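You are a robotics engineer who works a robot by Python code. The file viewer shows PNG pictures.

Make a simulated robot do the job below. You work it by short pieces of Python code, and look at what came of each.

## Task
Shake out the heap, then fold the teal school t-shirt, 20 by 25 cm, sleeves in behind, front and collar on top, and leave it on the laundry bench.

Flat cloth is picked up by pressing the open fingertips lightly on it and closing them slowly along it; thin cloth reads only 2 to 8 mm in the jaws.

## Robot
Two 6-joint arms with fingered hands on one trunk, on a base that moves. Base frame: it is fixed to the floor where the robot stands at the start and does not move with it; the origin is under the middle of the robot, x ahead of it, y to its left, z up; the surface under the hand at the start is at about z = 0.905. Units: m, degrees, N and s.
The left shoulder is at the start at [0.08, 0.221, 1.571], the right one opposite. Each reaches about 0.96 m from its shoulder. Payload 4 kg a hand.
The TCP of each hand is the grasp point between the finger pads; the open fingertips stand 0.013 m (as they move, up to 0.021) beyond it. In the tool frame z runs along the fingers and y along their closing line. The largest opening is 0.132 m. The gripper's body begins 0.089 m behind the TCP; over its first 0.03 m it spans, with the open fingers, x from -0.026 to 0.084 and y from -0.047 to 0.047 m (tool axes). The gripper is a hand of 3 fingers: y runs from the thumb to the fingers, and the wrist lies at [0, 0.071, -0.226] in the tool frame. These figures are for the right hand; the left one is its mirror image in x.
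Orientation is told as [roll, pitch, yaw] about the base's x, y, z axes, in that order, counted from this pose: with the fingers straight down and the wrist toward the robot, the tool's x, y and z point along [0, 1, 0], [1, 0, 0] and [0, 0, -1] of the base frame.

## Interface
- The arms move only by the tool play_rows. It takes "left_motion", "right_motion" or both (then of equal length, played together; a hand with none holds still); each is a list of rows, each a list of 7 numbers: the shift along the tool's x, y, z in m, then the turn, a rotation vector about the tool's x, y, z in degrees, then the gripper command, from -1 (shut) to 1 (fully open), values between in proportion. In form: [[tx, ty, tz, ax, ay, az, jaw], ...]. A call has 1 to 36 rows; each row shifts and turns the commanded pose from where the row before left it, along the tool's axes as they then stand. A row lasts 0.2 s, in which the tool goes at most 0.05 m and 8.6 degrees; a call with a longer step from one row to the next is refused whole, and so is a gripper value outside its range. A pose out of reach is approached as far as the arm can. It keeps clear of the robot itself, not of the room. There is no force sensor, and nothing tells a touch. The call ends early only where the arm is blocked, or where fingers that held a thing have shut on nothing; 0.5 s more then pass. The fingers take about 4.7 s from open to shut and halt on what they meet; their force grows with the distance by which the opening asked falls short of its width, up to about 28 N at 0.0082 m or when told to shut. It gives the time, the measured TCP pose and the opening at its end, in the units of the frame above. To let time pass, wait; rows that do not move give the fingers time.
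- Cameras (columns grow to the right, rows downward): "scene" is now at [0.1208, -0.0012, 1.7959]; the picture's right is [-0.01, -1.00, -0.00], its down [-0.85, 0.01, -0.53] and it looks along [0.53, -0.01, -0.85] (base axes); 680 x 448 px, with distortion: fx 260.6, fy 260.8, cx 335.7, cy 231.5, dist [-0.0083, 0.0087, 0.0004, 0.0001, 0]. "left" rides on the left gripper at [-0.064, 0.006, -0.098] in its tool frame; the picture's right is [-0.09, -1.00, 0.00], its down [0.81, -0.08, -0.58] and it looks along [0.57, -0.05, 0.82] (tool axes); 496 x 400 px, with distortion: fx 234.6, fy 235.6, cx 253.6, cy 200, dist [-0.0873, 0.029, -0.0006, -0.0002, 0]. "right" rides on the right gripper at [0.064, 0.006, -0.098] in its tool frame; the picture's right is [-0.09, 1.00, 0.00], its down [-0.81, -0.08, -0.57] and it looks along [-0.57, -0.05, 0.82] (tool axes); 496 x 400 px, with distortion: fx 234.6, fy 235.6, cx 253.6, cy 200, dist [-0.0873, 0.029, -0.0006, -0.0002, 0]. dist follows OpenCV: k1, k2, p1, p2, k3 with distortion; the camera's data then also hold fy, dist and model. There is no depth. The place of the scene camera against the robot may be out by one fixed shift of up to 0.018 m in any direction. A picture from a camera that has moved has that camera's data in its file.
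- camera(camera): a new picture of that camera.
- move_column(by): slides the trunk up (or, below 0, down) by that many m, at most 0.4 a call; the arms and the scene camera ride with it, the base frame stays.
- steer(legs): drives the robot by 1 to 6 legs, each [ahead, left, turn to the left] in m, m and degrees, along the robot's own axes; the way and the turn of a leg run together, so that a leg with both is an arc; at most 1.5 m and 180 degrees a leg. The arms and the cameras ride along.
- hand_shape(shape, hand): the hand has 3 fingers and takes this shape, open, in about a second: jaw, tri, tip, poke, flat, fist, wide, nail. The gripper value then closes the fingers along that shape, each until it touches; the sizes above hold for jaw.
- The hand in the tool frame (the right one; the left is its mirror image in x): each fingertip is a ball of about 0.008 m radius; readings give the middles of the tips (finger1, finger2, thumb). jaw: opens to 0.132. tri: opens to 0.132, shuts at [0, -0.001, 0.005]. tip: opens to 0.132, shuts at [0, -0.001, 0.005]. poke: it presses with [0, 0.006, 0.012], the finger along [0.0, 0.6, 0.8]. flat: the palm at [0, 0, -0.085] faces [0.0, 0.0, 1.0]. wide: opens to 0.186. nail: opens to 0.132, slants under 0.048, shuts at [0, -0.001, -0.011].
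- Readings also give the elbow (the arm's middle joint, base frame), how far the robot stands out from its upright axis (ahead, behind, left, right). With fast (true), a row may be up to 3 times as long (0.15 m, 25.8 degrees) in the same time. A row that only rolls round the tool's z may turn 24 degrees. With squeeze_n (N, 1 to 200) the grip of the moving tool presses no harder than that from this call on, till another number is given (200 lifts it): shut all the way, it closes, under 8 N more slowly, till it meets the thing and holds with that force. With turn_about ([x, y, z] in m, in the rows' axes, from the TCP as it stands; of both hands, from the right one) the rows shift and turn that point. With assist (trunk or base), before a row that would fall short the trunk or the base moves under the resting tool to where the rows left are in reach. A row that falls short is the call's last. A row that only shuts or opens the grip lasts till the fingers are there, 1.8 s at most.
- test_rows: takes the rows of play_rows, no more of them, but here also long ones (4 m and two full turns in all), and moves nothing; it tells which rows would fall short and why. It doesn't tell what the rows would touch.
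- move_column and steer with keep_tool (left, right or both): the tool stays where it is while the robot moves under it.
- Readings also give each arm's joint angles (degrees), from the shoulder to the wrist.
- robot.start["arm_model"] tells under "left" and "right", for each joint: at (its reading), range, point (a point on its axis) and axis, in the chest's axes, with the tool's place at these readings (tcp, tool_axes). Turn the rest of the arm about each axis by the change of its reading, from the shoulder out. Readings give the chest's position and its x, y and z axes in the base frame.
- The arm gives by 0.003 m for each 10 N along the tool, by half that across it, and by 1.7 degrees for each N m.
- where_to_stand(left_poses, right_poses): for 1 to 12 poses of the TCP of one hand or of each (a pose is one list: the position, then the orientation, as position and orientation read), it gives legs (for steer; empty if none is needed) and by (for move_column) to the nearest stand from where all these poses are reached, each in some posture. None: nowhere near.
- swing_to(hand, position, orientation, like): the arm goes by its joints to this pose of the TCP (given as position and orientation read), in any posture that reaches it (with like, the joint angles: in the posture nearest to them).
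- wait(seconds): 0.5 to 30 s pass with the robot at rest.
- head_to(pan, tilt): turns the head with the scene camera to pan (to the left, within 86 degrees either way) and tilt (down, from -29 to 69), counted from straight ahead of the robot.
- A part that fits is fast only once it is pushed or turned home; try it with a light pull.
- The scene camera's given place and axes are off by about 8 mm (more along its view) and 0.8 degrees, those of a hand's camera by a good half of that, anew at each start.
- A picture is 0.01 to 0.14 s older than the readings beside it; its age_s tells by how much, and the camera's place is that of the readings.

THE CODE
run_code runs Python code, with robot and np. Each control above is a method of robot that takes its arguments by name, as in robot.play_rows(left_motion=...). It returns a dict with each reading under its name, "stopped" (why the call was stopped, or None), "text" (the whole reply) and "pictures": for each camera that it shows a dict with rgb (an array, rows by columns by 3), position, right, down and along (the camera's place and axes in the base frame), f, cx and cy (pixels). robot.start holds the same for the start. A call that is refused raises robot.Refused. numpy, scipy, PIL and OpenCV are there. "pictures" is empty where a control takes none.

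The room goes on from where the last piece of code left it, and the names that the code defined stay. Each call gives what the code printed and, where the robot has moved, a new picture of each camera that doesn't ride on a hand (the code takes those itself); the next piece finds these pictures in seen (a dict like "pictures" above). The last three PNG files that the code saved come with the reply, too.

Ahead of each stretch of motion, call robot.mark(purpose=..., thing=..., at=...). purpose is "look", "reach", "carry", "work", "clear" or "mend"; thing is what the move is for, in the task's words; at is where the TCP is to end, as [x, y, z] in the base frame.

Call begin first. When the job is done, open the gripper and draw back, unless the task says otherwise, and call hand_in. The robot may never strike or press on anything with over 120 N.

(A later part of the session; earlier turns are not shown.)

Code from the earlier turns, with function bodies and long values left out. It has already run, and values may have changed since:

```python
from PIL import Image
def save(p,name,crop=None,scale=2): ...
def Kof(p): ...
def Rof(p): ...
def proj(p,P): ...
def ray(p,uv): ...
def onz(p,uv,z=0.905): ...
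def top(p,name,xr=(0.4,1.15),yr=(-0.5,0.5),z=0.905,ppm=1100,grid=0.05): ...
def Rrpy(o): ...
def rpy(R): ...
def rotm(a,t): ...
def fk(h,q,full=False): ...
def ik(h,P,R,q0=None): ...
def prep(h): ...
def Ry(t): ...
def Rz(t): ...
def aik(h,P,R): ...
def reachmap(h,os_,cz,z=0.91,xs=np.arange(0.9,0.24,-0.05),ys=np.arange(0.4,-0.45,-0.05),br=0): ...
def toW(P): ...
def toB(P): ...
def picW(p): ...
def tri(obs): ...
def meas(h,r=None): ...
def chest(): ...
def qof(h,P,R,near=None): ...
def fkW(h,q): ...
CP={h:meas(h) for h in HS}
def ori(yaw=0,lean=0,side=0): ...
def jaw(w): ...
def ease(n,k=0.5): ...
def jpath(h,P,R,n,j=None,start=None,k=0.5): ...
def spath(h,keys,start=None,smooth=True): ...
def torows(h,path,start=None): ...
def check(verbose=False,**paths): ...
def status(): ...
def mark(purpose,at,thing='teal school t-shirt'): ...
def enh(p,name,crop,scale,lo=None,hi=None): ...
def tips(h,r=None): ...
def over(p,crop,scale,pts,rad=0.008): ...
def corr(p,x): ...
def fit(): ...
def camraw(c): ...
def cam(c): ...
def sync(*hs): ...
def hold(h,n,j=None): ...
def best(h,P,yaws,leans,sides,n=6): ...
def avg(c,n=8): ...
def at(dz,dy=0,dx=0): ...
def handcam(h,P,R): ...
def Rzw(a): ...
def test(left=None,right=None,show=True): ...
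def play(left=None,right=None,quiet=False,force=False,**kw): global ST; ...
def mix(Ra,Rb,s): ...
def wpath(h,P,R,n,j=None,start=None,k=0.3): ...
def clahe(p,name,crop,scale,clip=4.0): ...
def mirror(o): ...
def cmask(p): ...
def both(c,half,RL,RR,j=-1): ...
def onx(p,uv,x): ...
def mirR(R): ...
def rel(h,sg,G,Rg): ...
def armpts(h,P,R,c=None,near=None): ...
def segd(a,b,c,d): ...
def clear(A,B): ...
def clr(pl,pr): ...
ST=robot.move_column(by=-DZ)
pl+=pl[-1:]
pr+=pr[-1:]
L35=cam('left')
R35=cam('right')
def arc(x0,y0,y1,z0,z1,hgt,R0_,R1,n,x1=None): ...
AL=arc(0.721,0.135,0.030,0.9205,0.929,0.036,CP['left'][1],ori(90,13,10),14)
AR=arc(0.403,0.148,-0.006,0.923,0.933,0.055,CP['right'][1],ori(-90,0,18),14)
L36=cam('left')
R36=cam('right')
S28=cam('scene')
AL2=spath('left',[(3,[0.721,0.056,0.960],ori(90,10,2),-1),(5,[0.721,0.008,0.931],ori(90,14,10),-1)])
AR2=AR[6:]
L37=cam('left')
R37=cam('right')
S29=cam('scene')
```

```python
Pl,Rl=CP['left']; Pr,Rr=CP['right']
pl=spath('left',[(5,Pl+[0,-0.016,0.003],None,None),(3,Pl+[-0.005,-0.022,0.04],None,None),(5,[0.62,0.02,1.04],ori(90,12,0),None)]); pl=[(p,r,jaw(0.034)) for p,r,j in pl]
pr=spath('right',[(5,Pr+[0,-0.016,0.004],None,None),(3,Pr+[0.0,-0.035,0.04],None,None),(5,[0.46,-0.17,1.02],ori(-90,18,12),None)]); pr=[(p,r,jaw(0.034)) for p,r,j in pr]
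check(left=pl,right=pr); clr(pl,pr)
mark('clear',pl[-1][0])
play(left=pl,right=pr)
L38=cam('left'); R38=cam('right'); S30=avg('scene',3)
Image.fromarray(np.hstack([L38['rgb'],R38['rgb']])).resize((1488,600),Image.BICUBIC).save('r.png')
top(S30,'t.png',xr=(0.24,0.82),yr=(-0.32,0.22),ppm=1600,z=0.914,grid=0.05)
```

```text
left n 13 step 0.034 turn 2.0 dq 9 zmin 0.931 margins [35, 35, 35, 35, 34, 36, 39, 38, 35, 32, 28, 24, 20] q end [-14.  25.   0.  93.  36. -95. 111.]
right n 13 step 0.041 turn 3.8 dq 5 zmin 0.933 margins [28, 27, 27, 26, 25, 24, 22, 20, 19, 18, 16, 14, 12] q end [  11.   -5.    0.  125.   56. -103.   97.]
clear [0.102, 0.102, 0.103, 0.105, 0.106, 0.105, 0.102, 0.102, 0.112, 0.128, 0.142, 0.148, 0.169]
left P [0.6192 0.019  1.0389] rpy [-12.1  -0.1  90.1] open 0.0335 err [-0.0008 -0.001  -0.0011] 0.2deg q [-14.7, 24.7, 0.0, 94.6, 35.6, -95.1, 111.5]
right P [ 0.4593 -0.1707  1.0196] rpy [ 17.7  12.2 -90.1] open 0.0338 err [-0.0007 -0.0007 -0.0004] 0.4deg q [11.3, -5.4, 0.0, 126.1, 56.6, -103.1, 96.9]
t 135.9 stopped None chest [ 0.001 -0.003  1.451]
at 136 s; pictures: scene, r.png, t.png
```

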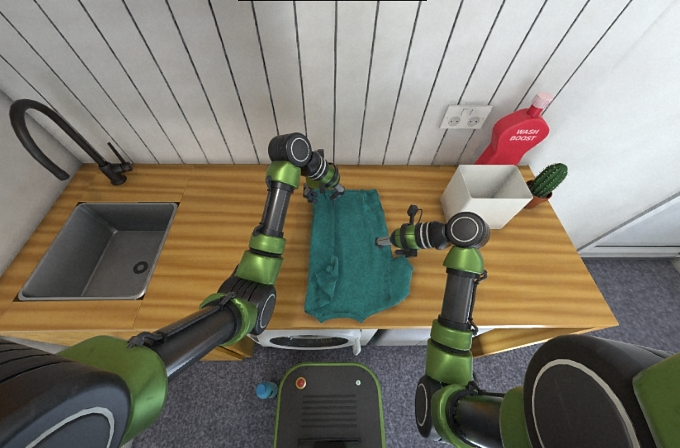

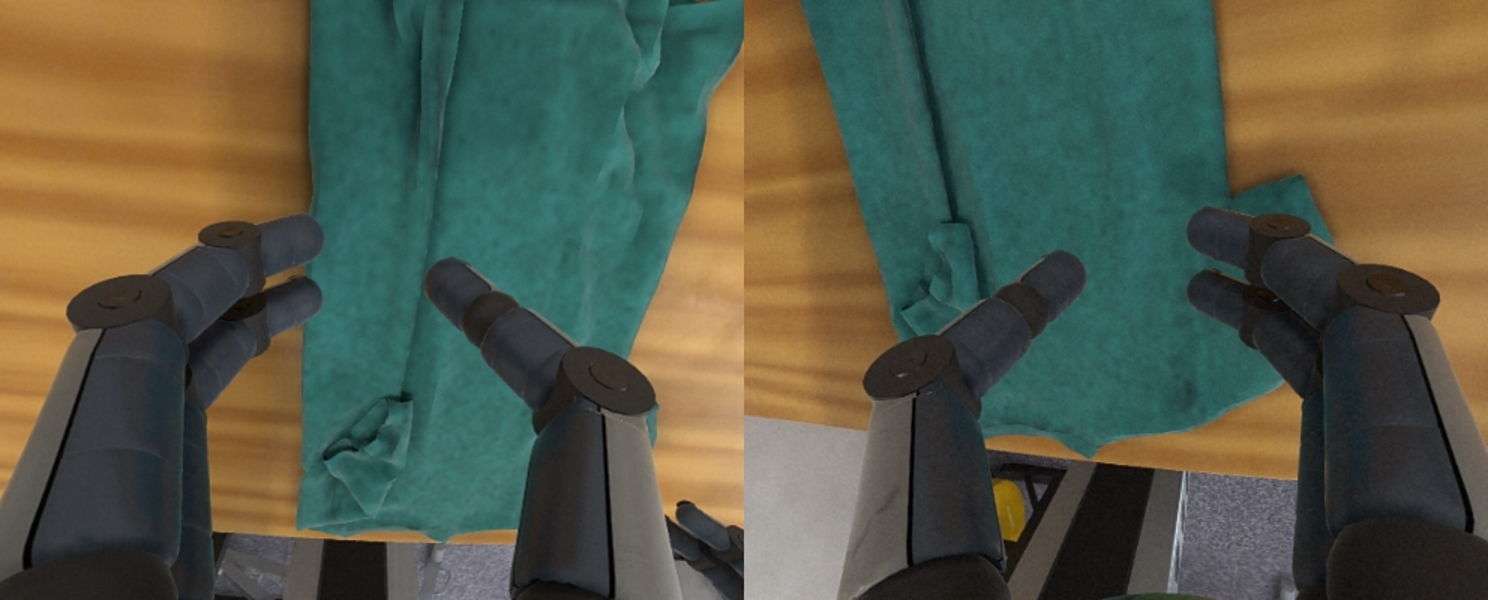

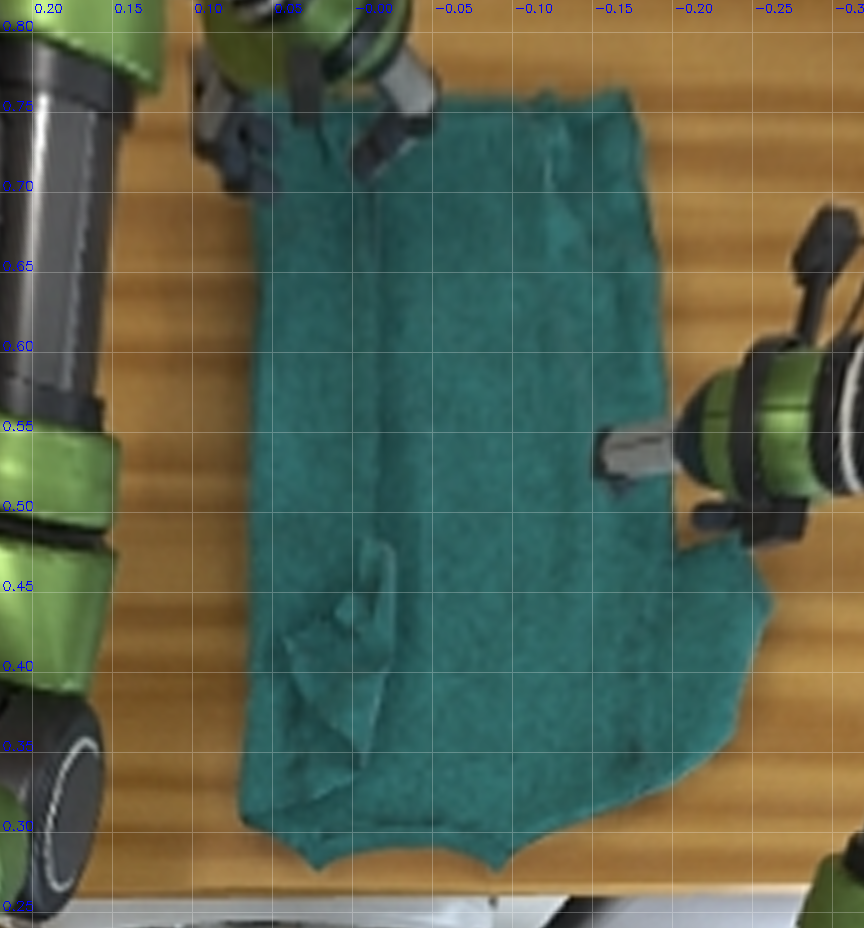

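```python
L38=avg('left',5); R38=avg('right',5)
a=enh(L38,None,(190,245,310,365),6); b=enh(R38,None,(80,125,200,245),6)
Image.fromarray(np.hstack([a,b])).save('r.png')
enh(L38,'l.png',(190,0,496,200),4)
for a,b in [((216,307),(105,208)),((274,267),(149,149)),((269,312),(156,203)),((251,297),(124,195))]: print(tri([(L38,a),(R38,b)]))
```

```text
(array([0.4118, 0.0431, 0.9275]), [0.0003, 0.0003])
(array([ 0.473 , -0.0259,  0.9146]), [0.0011, 0.0011])
(array([ 0.4143, -0.0276,  0.9282]), [0.0044, 0.0044])
(array([0.4316, 0.0016, 0.9311]), [0.0037, 0.0037])
at 136 s; pictures: r.png, l.png
```

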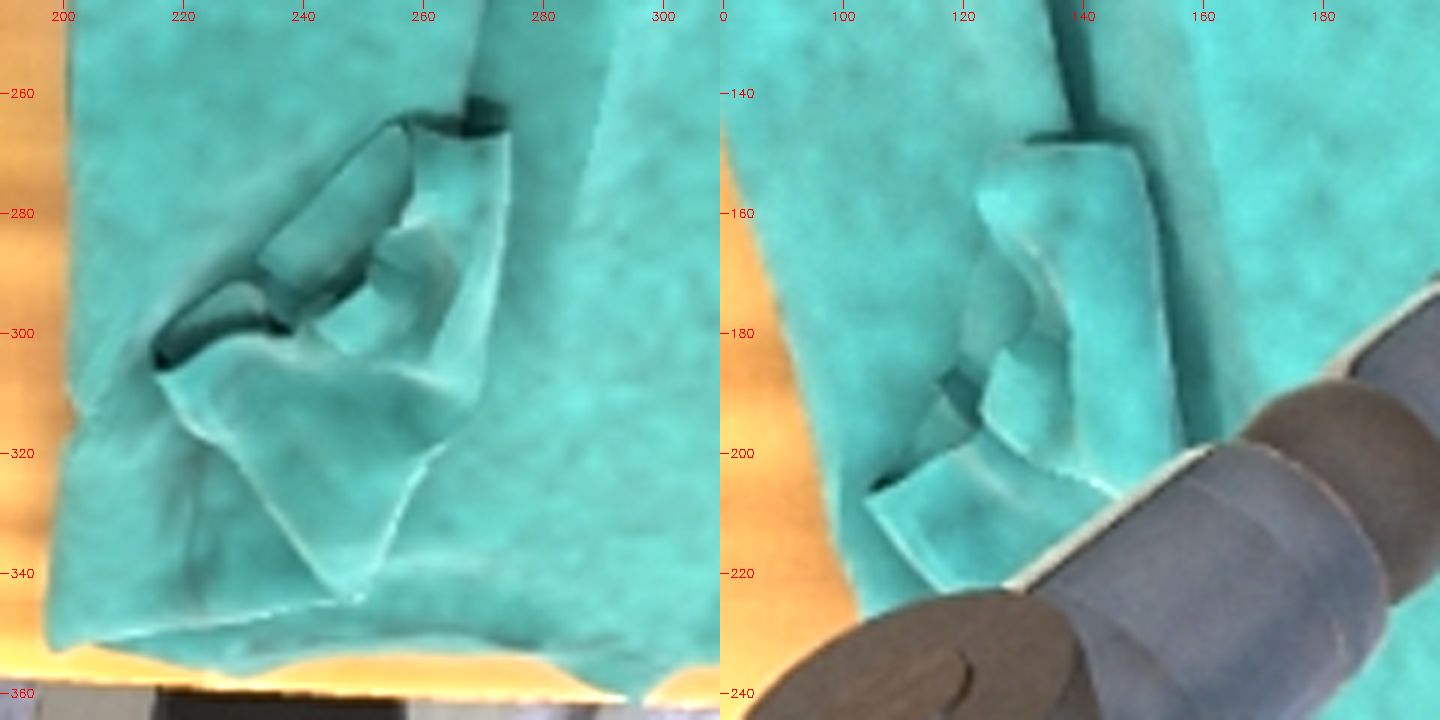

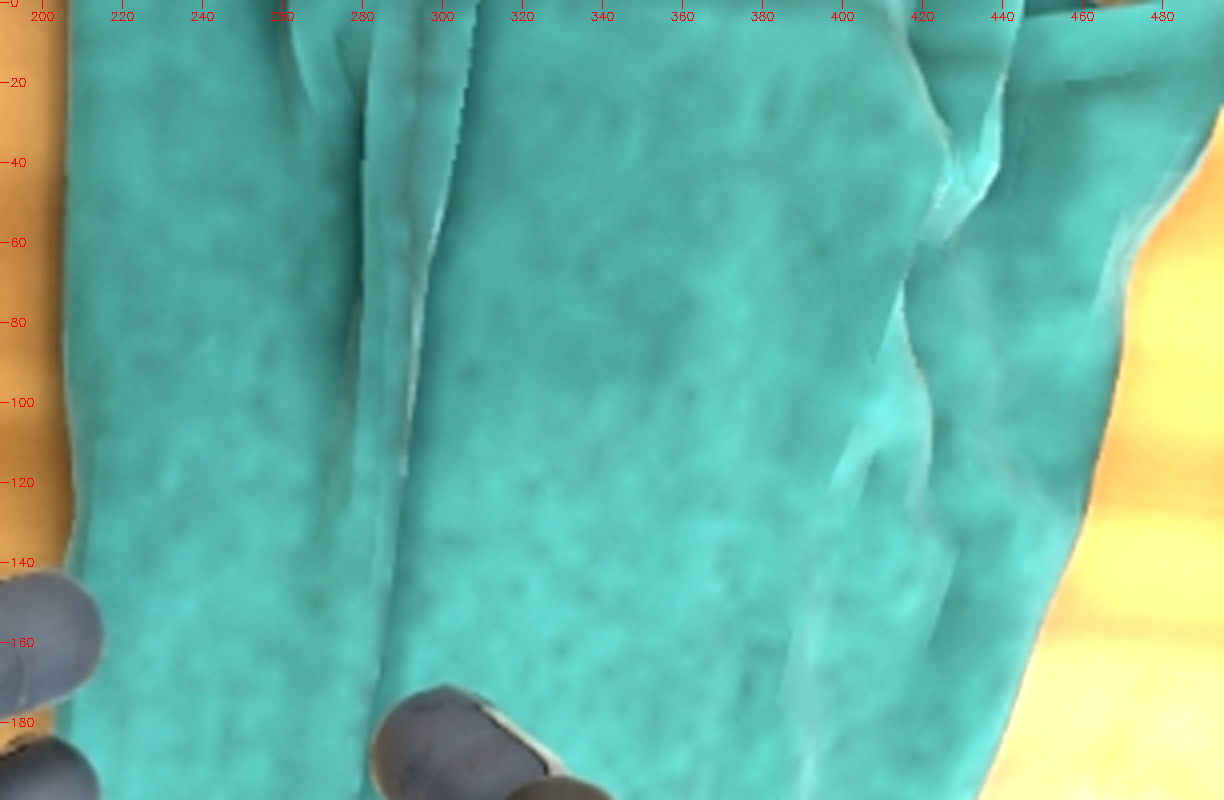

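```python
sync()
pl=spath('left',[(7,[0.44,0.034,0.995],ori(90,3,0),None),(3,[0.407,0.034,0.957],ori(90,0,0),None)])
pr=spath('right',[(10,[0.70,-0.06,1.0],ori(-90,10,2),None)])
check(left=pl,right=pr); clr(pl,pr)
mark('reach',[0.407,0.034,0.93],thing='sleeve of the teal school t-shirt')
play(left=pl,right=pr)
L39=avg('left',3); R39=cam('right')
save(L39,'l.png',scale=2.2); save(R39,'r.png')
top(L39,'t.png',xr=(0.31,0.49),yr=(-0.08,0.10),ppm=4000,z=0.922,grid=0.02)
```

```text
left n 10 step 0.035 turn 1.3 dq 5 zmin 0.957 margins [18, 16, 15, 14, 14, 14, 14, 15, 16, 17] q end [-19.  -2.   0. 117.  38. -97. 120.]
right n 10 step 0.027 turn 1.3 dq 8 zmin 1.000 margins [13, 14, 16, 17, 18, 19, 21, 22, 24, 27] q end [ -8.  36.   0.  69.  40. -88.  99.]
clear [0.129, 0.101, 0.086, 0.079, 0.084, 0.094, 0.103, 0.12, 0.126, 0.129]
left P [0.4071 0.0344 0.9573] rpy [ 0.1 -0.2 90.1] open 0.0335 err [0.0001 0.0004 0.0003] 0.2deg q [-19.4, -2.7, 0.0, 117.7, 37.5, -97.5, 120.3]
right P [ 0.7006 -0.06    1.0003] rpy [ 10.    2.1 -90. ] open 0.0338 err [ 0.0006 -0.      0.0003] 0.1deg q [-8.2, 35.1, 0.0, 70.6, 40.1, -88.6, 100.0]
t 139.2 stopped None chest [ 0.002 -0.002  1.451]
at 139 s; pictures: scene, l.png, r.png, t.png
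```

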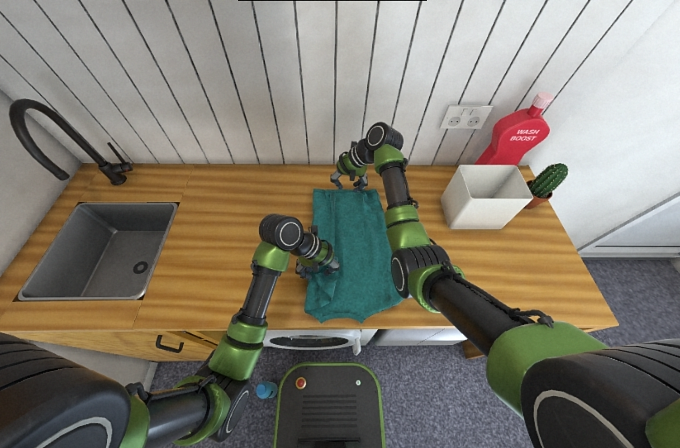

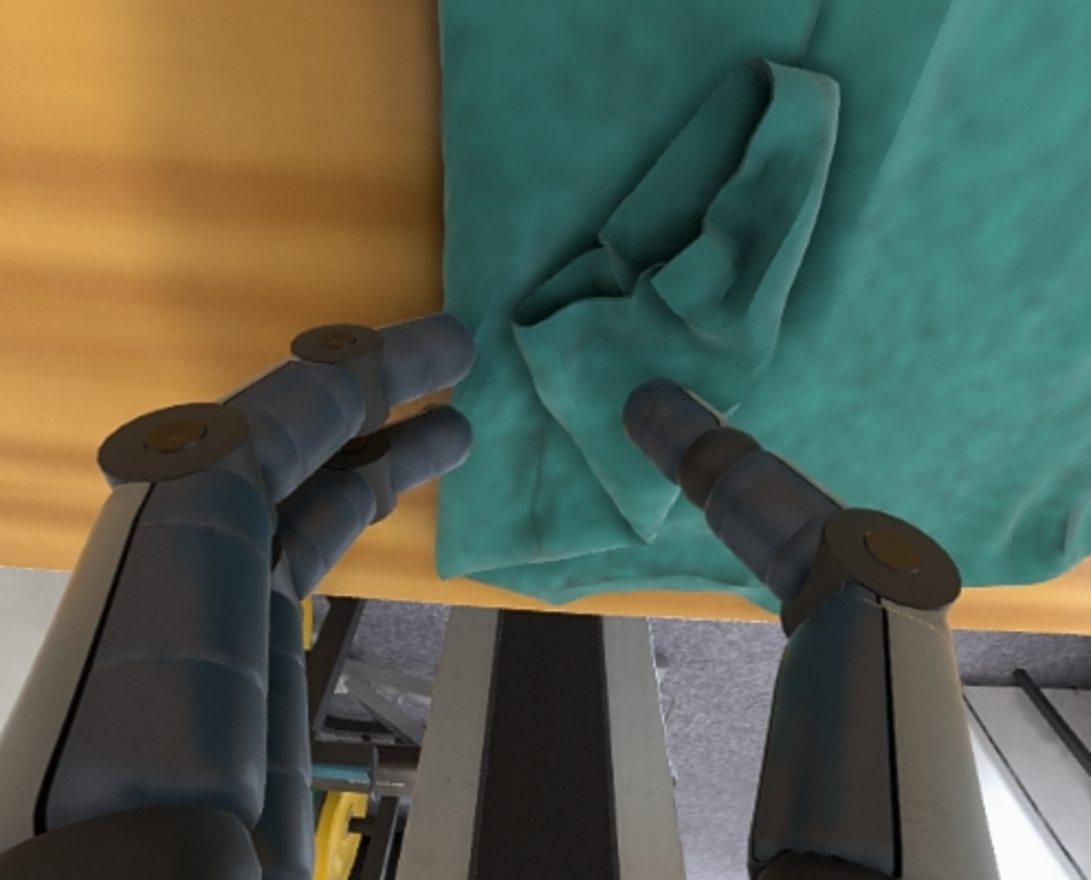

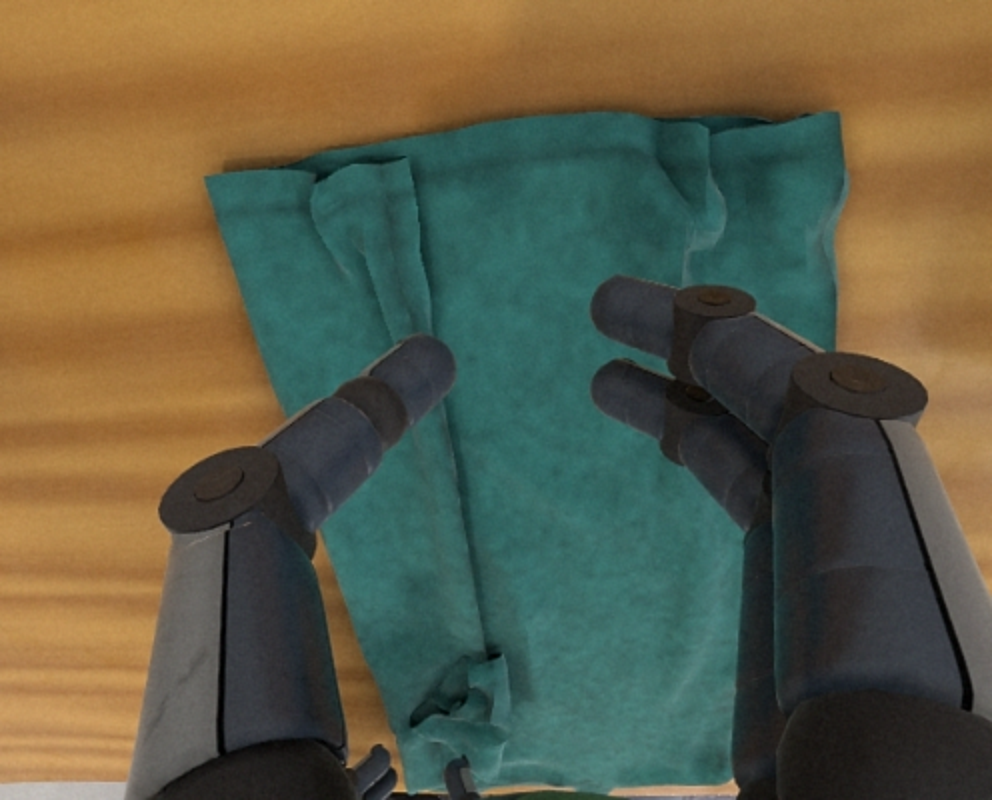

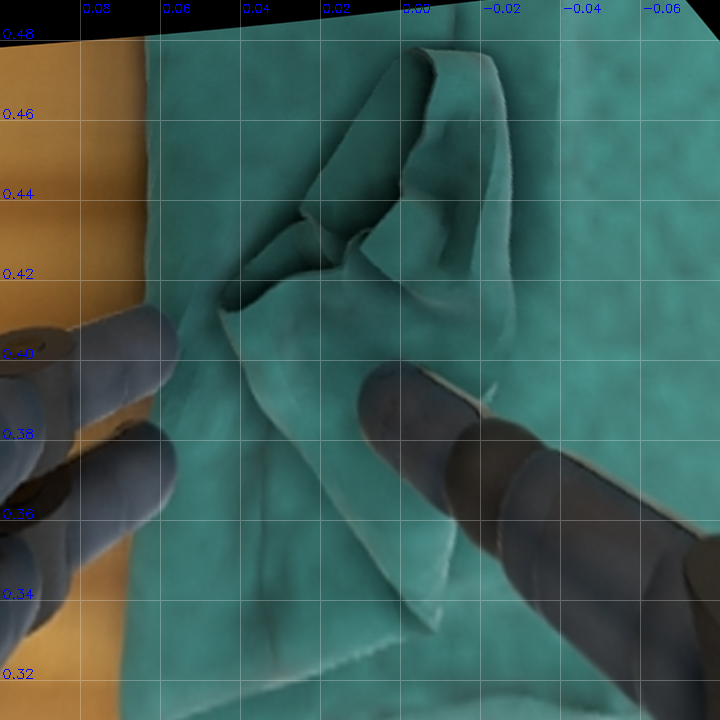

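```python
sync('left'); Rg=ori(90,0,-4)
pl=spath('left',[(4,[0.406,0.033,0.9298],Rg,None)])
pl+=[(p,r,-1) for p,r,j in spath('left',[(6,[0.406,0.026,0.9298],None,None)],start=pl[-1])]; pl+=pl[-1:]
mark('work',[0.406,0.026,0.93],thing='sleeve of the teal school t-shirt')
play(left=pl); print(ST['left_fingertips']); L40=cam('left')
pl=spath('left',[(3,[0.404,0.012,0.957],ori(90,0,0),-1)])
play(left=pl); print(ST['left_fingertips']); L41=cam('left'); R41=cam('right')
Image.fromarray(np.hstack([L40['rgb'],L41['rgb']])).resize((1488,600),Image.BICUBIC).save('l.png'); enh(R41,'r.png',(170,300,300,400),7)
```

```text
left P [0.4057 0.0262 0.93  ] rpy [-0.2  4.3 90.1] open 0.0 err [-0.0003  0.0002  0.0002] 0.4deg q [-18.0, -4.9, 0.0, 114.2, 41.5, -91.6, 115.8]
right P [ 0.7007 -0.0601  1.0004] rpy [ 10.1   2.1 -90.1] open 0.0338 err [ 0.0007 -0.0001  0.0004] 0.2deg q [-8.2, 35.1, 0.0, 70.6, 40.1, -88.6, 99.9]
t 142.0 stopped None chest [ 0.001 -0.002  1.451]
[[-0.0116, 0.0051, 0.0074], [0.0123, 0.0065, 0.0058], [0.0007, -0.0067, 0.0047]]
left P [0.4036 0.0121 0.9567] rpy [-0.1  0.2 90.1] open 0.0 err [-0.0004  0.0001 -0.0003] 0.2deg q [-22.8, -2.3, 0.0, 117.0, 36.5, -95.1, 122.6]
right P [ 0.7007 -0.0603  1.0005] rpy [ 10.1   2.1 -90.1] open 0.0338 err [ 0.0007 -0.0003  0.0005] 0.2deg q [-8.2, 35.1, 0.0, 70.6, 40.1, -88.6, 100.0]
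t 143.2 stopped None chest [ 0.002 -0.002  1.451]
[[-0.0116, 0.0051, 0.0074], [0.0119, 0.0049, 0.0062], [0.0003, -0.0057, 0.0054]]
at 143 s; pictures: scene, l.png, r.png
```

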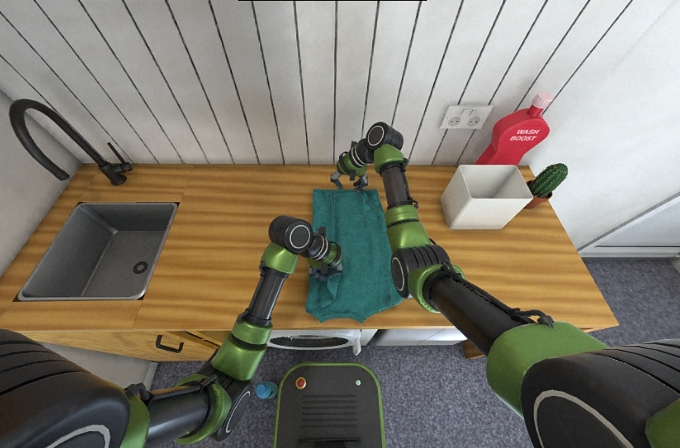

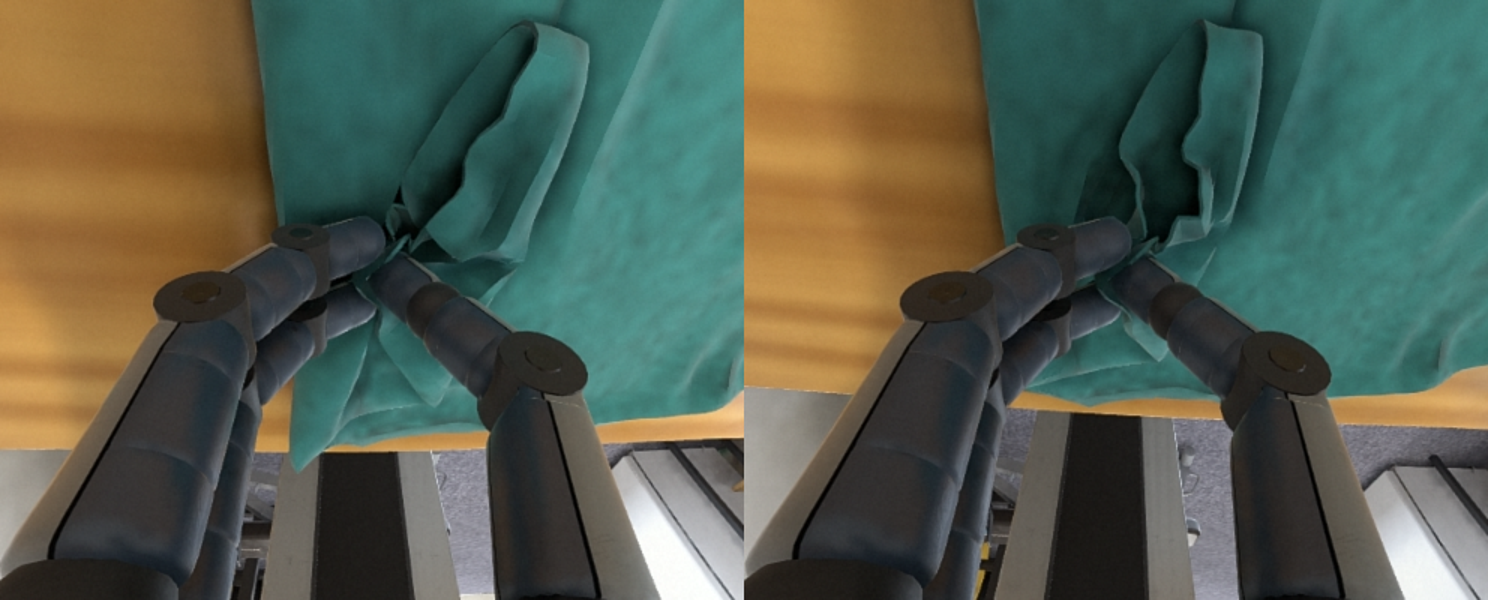

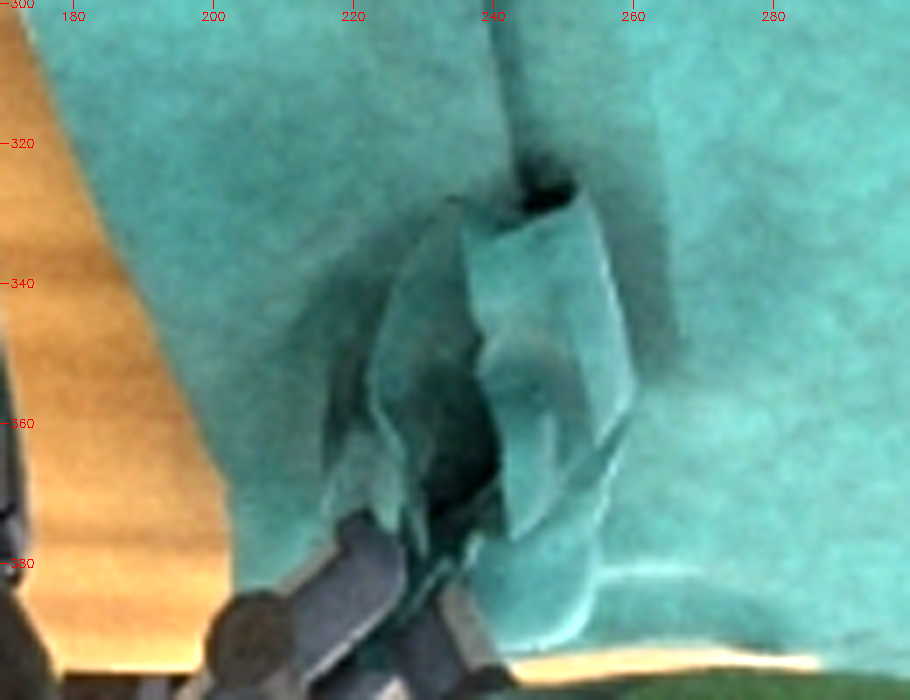

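```python
S31=avg('scene',4); L41=avg('left',4)
a=top(S31,None,xr=(0.25,0.55),yr=(-0.12,0.14),ppm=2500,z=0.914,grid=0.05); b=top(S30,None,xr=(0.25,0.55),yr=(-0.12,0.14),ppm=2500,z=0.914,grid=0.05)
Image.fromarray(np.hstack([a,b])).save('t.png')
enh(L41,'l.png',(150,0,370,290),4)
```

```text
at 143 s; pictures: t.png, l.png
```

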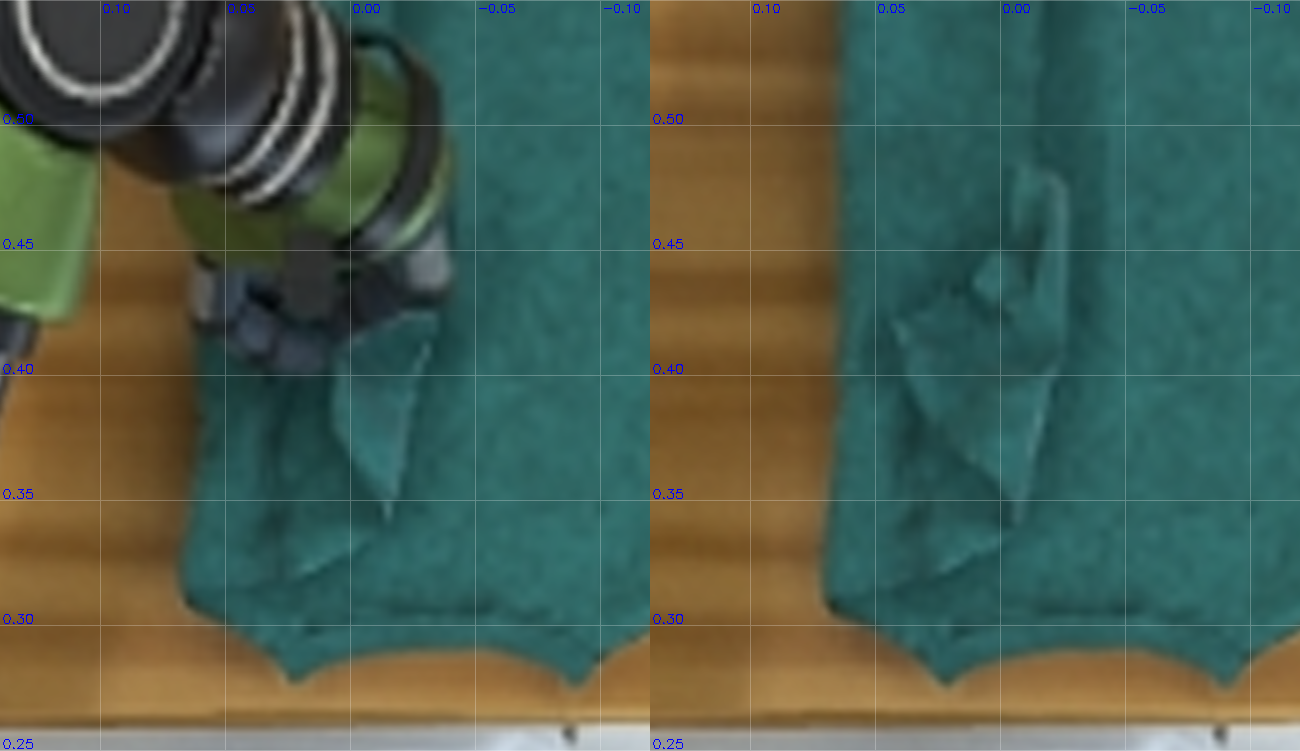

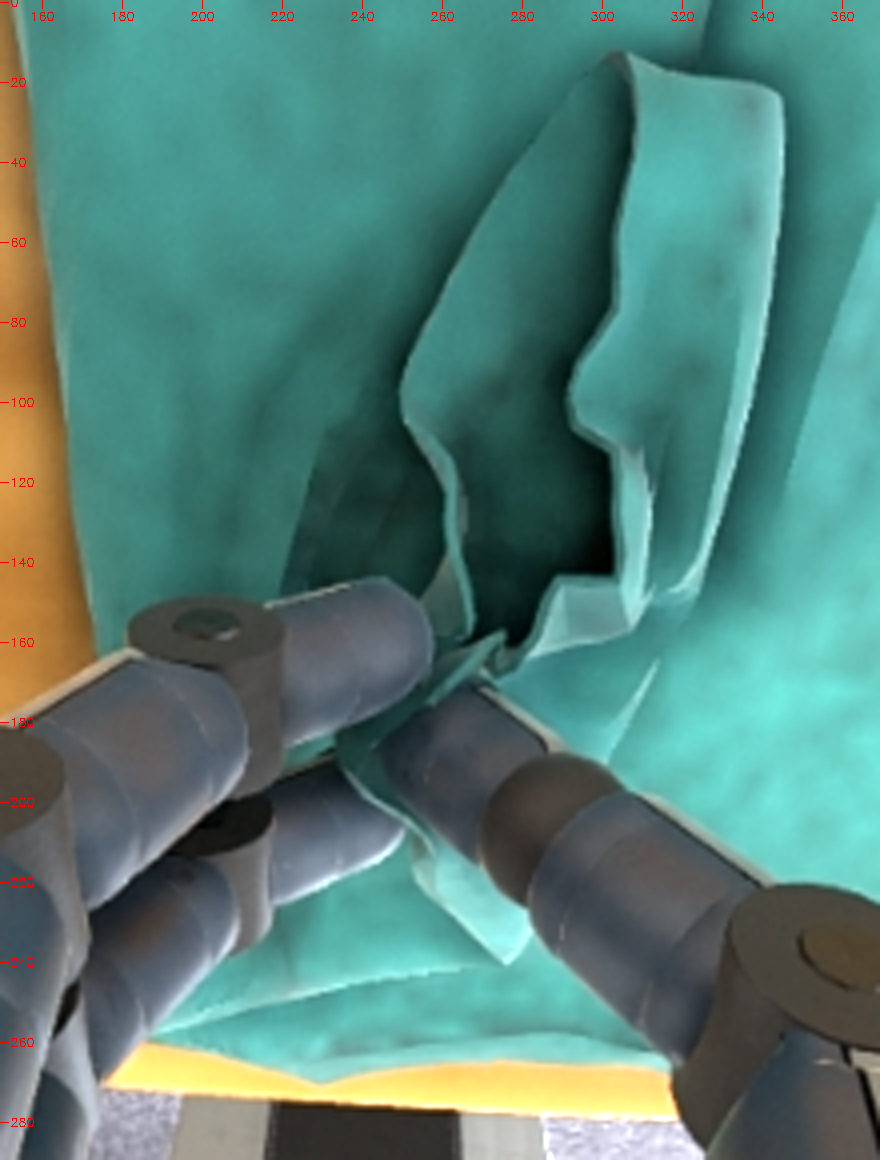

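```python
pl=spath('left',[(3,[0.394,-0.025,0.965],ori(90,0,2),-1),(5,[0.376,-0.074,0.929],ori(90,0,8),-1)])
check(left=pl); clr(pl,[(*CP['right'],0)])
mark('work',[0.376,-0.074,0.929],thing='sleeve of the teal school t-shirt')
play(left=pl); L42=cam('left')
P,R=CP['left']
pl=[(p,r,jaw(0.034)) for p,r,j in spath('left',[(5,P+[0,-0.016,0.002],None,None),(4,[0.39,-0.10,0.975],ori(90,0,4),None)])]
check(left=pl); clr(pl,[(*CP['right'],0)])
mark('clear',pl[-1][0],thing='sleeve of the teal school t-shirt')
play(left=pl); L43=cam('left')
Image.fromarray(np.hstack([L42['rgb'],L43['rgb']])).resize((1488,600),Image.BICUBIC).save('l.png')
```

```text
left n 8 step 0.015 turn 1.2 dq 2 zmin 0.929 margins [20, 20, 21, 21, 22, 23, 25, 26] q end [-40.   3.   0. 107.  24. -88. 134.]
clear [0.095, 0.082, 0.071, 0.06, 0.052, 0.045, 0.039, 0.034]
left P [ 0.3757 -0.0738  0.9294] rpy [ 0.2 -7.7 89.7] open 0.0 err [-0.0003  0.0002  0.0004] 0.5deg q [-40.5, 2.7, 0.0, 108.0, 24.1, -88.6, 134.4]
right P [ 0.7008 -0.0605  1.0004] rpy [ 10.1   2.1 -90.1] open 0.0338 err [ 0.0008 -0.0005  0.0004] 0.2deg q [-8.2, 35.1, 0.0, 70.6, 40.1, -88.6, 100.0]
t 145.3 stopped None chest [ 0.002 -0.003  1.451]
left n 9 step 0.017 turn 1.0 dq 2 zmin 0.929 margins [26, 27, 27, 27, 27, 27, 26, 25, 23] q end [-40.   8.   0. 109.  27. -91. 137.]
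clear [0.031, 0.028, 0.025, 0.022, 0.019, 0.018, 0.013, 0.006, -0.002]
left P [ 0.3892 -0.1001  0.975 ] rpy [-0.1 -3.9 89.8] open 0.0354 err [-0.0008 -0.0001 -0.    ] 0.3deg q [-40.6, 7.1, 0.0, 110.1, 26.6, -91.7, 137.1]
right P [ 0.7009 -0.0606  1.0004] rpy [ 10.1   2.1 -90.1] open 0.0338 err [ 0.0009 -0.0006  0.0004] 0.2deg q [-8.2, 35.1, 0.0, 70.6, 40.1, -88.6, 100.0]
t 147.6 stopped None chest [ 0.002 -0.003  1.451]
at 148 s; pictures: scene, l.png
```

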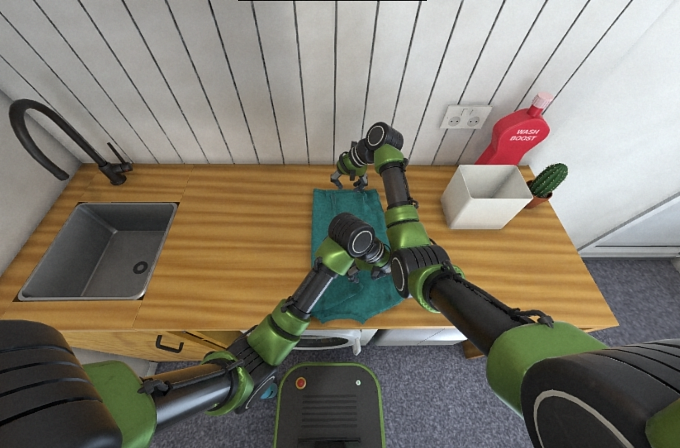

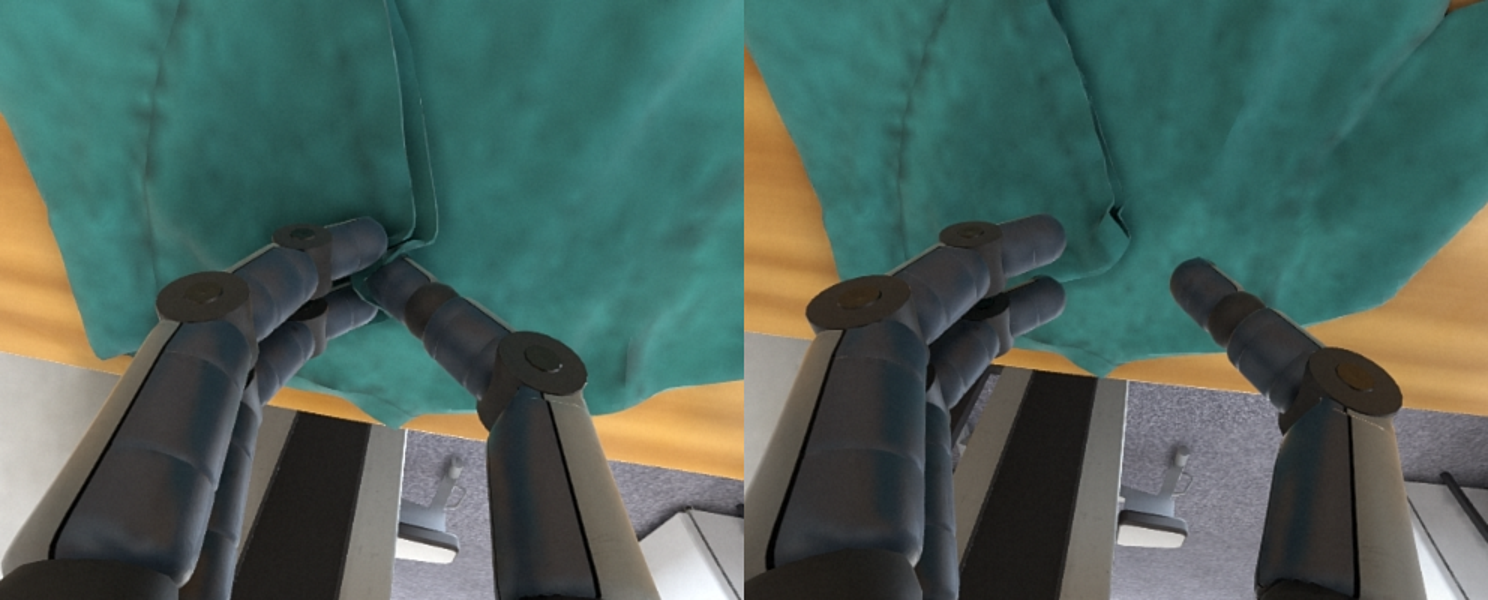

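```python
mark('reach',[0.70,-0.195,1.0])
ST=robot.steer(legs=[[0,-0.135,0]]); sync(); status(); print(ST['robot x, y, heading'])
L44=avg('left',3); R44=avg('right',3); S32=cam('scene')
Image.fromarray(np.hstack([L44['rgb'],R44['rgb']])).resize((1488,600),Image.BICUBIC).save('r.png')
a=top(R44,None,xr=(0.60,0.80),yr=(-0.25,-0.05),ppm=3400,z=0.911,grid=0.02)
b=top(L44,None,xr=(0.30,0.50),yr=(-0.32,-0.12),ppm=3400,z=0.913,grid=0.02)
Image.fromarray(np.hstack([a[:680],b[:680]])).save('t.png')
```

```text
left P [ 0.3891 -0.2355  0.9754] rpy [ 0.  -3.9 89.8] open 0.0354 err [0. 0. 0.] 0.0deg q [-40.6, 7.1, 0.0, 110.2, 26.7, -91.7, 137.2]
right P [ 0.7009 -0.1955  1.0006] rpy [ 10.    2.  -90.1] open 0.0338 err [0. 0. 0.] 0.0deg q [-8.3, 35.2, 0.0, 70.6, 39.8, -88.7, 100.1]
t 149.5 stopped None chest [ 0.002 -0.138  1.451]
[0.2254, -0.1363, -13.1]
at 149 s; pictures: scene, r.png, t.png
```

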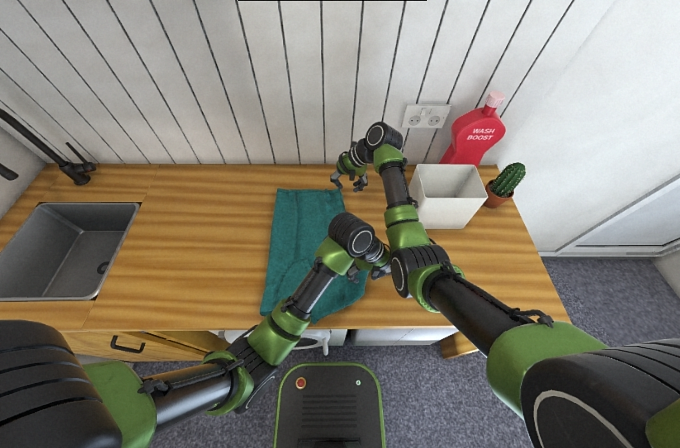

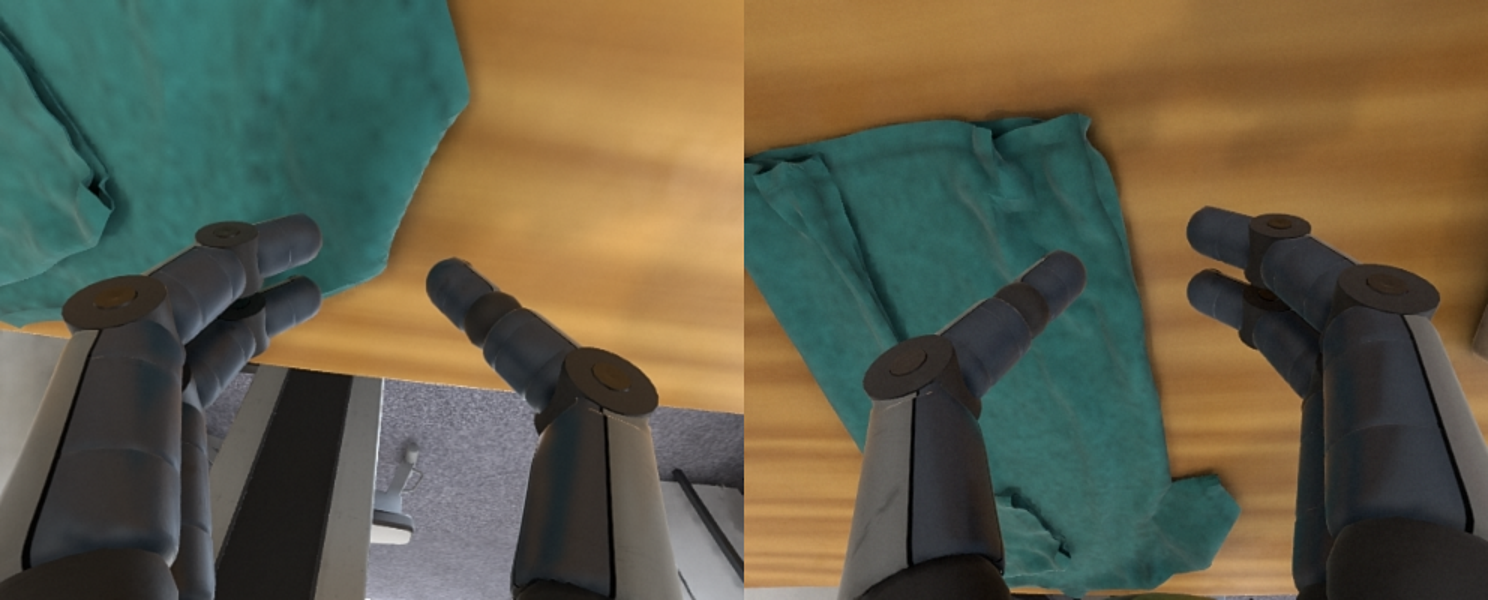

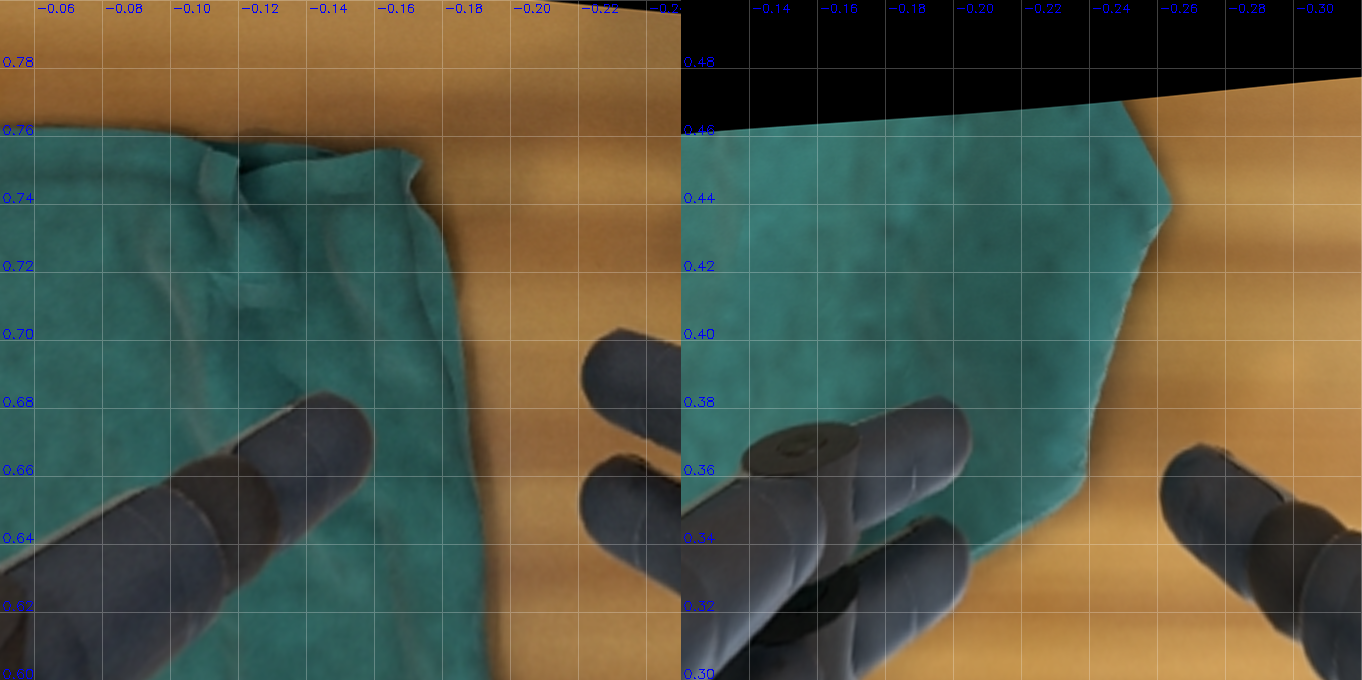

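```python
Rf=ori(-90,3,2); Rn=ori(90,0,4)
pr=spath('right',[(5,[0.718,-0.180,0.932],Rf,None),(3,[0.718,-0.180,0.9172],None,None)])
pl=spath('left',[(5,[0.398,-0.239,0.940],Rn,None),(3,[0.398,-0.240,0.9195],None,None)])
check(left=pl,right=pr); clr(pl,pr)
mark('reach',[0.718,-0.18,0.917])
play(left=pl,right=pr); print(tips('left'),tips('right'))
L45=cam('left'); R45=cam('right')
Image.fromarray(np.hstack([L45['rgb'],R45['rgb']])).resize((1488,600),Image.BICUBIC).save('r.png')
```

```text
left n 8 step 0.008 turn 0.0 dq 2 zmin 0.919 margins [24, 25, 26, 27, 28, 30, 31, 32] q end [-40.   7.   0. 101.  27. -83. 132.]
right n 8 step 0.020 turn 1.4 dq 8 zmin 0.917 margins [29, 31, 33, 30, 24, 22, 20, 19] q end [ -9.  48.   0.  33.  43. -75.  88.]
clear [0.001, 0.005, 0.01, 0.017, 0.026, 0.029, 0.032, 0.036]
left P [ 0.3975 -0.2383  0.921 ] rpy [-0.1 -3.8 89.8] open 0.0356 err [-0.0005  0.0017  0.0015] 0.3deg q [-40.2, 6.3, 0.0, 101.7, 27.0, -83.4, 132.6]
right P [ 0.7187 -0.1782  0.9209] rpy [  3.    1.9 -90. ] open 0.0342 err [0.0007 0.0018 0.0037] 0.1deg q [-9.0, 46.9, 0.0, 36.4, 42.2, -76.7, 90.3]
t 151.5 stopped None chest [ 0.    -0.136  1.451]
[[ 0.4091 -0.2138  0.9171]
 [ 0.3863 -0.2131  0.9171]
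 [ 0.3976 -0.264   0.9144]] [[ 0.7311 -0.2023  0.9158]
 [ 0.7072 -0.2026  0.9155]
 [ 0.7187 -0.1525  0.918 ]]
at 152 s; pictures: scene, r.png
```

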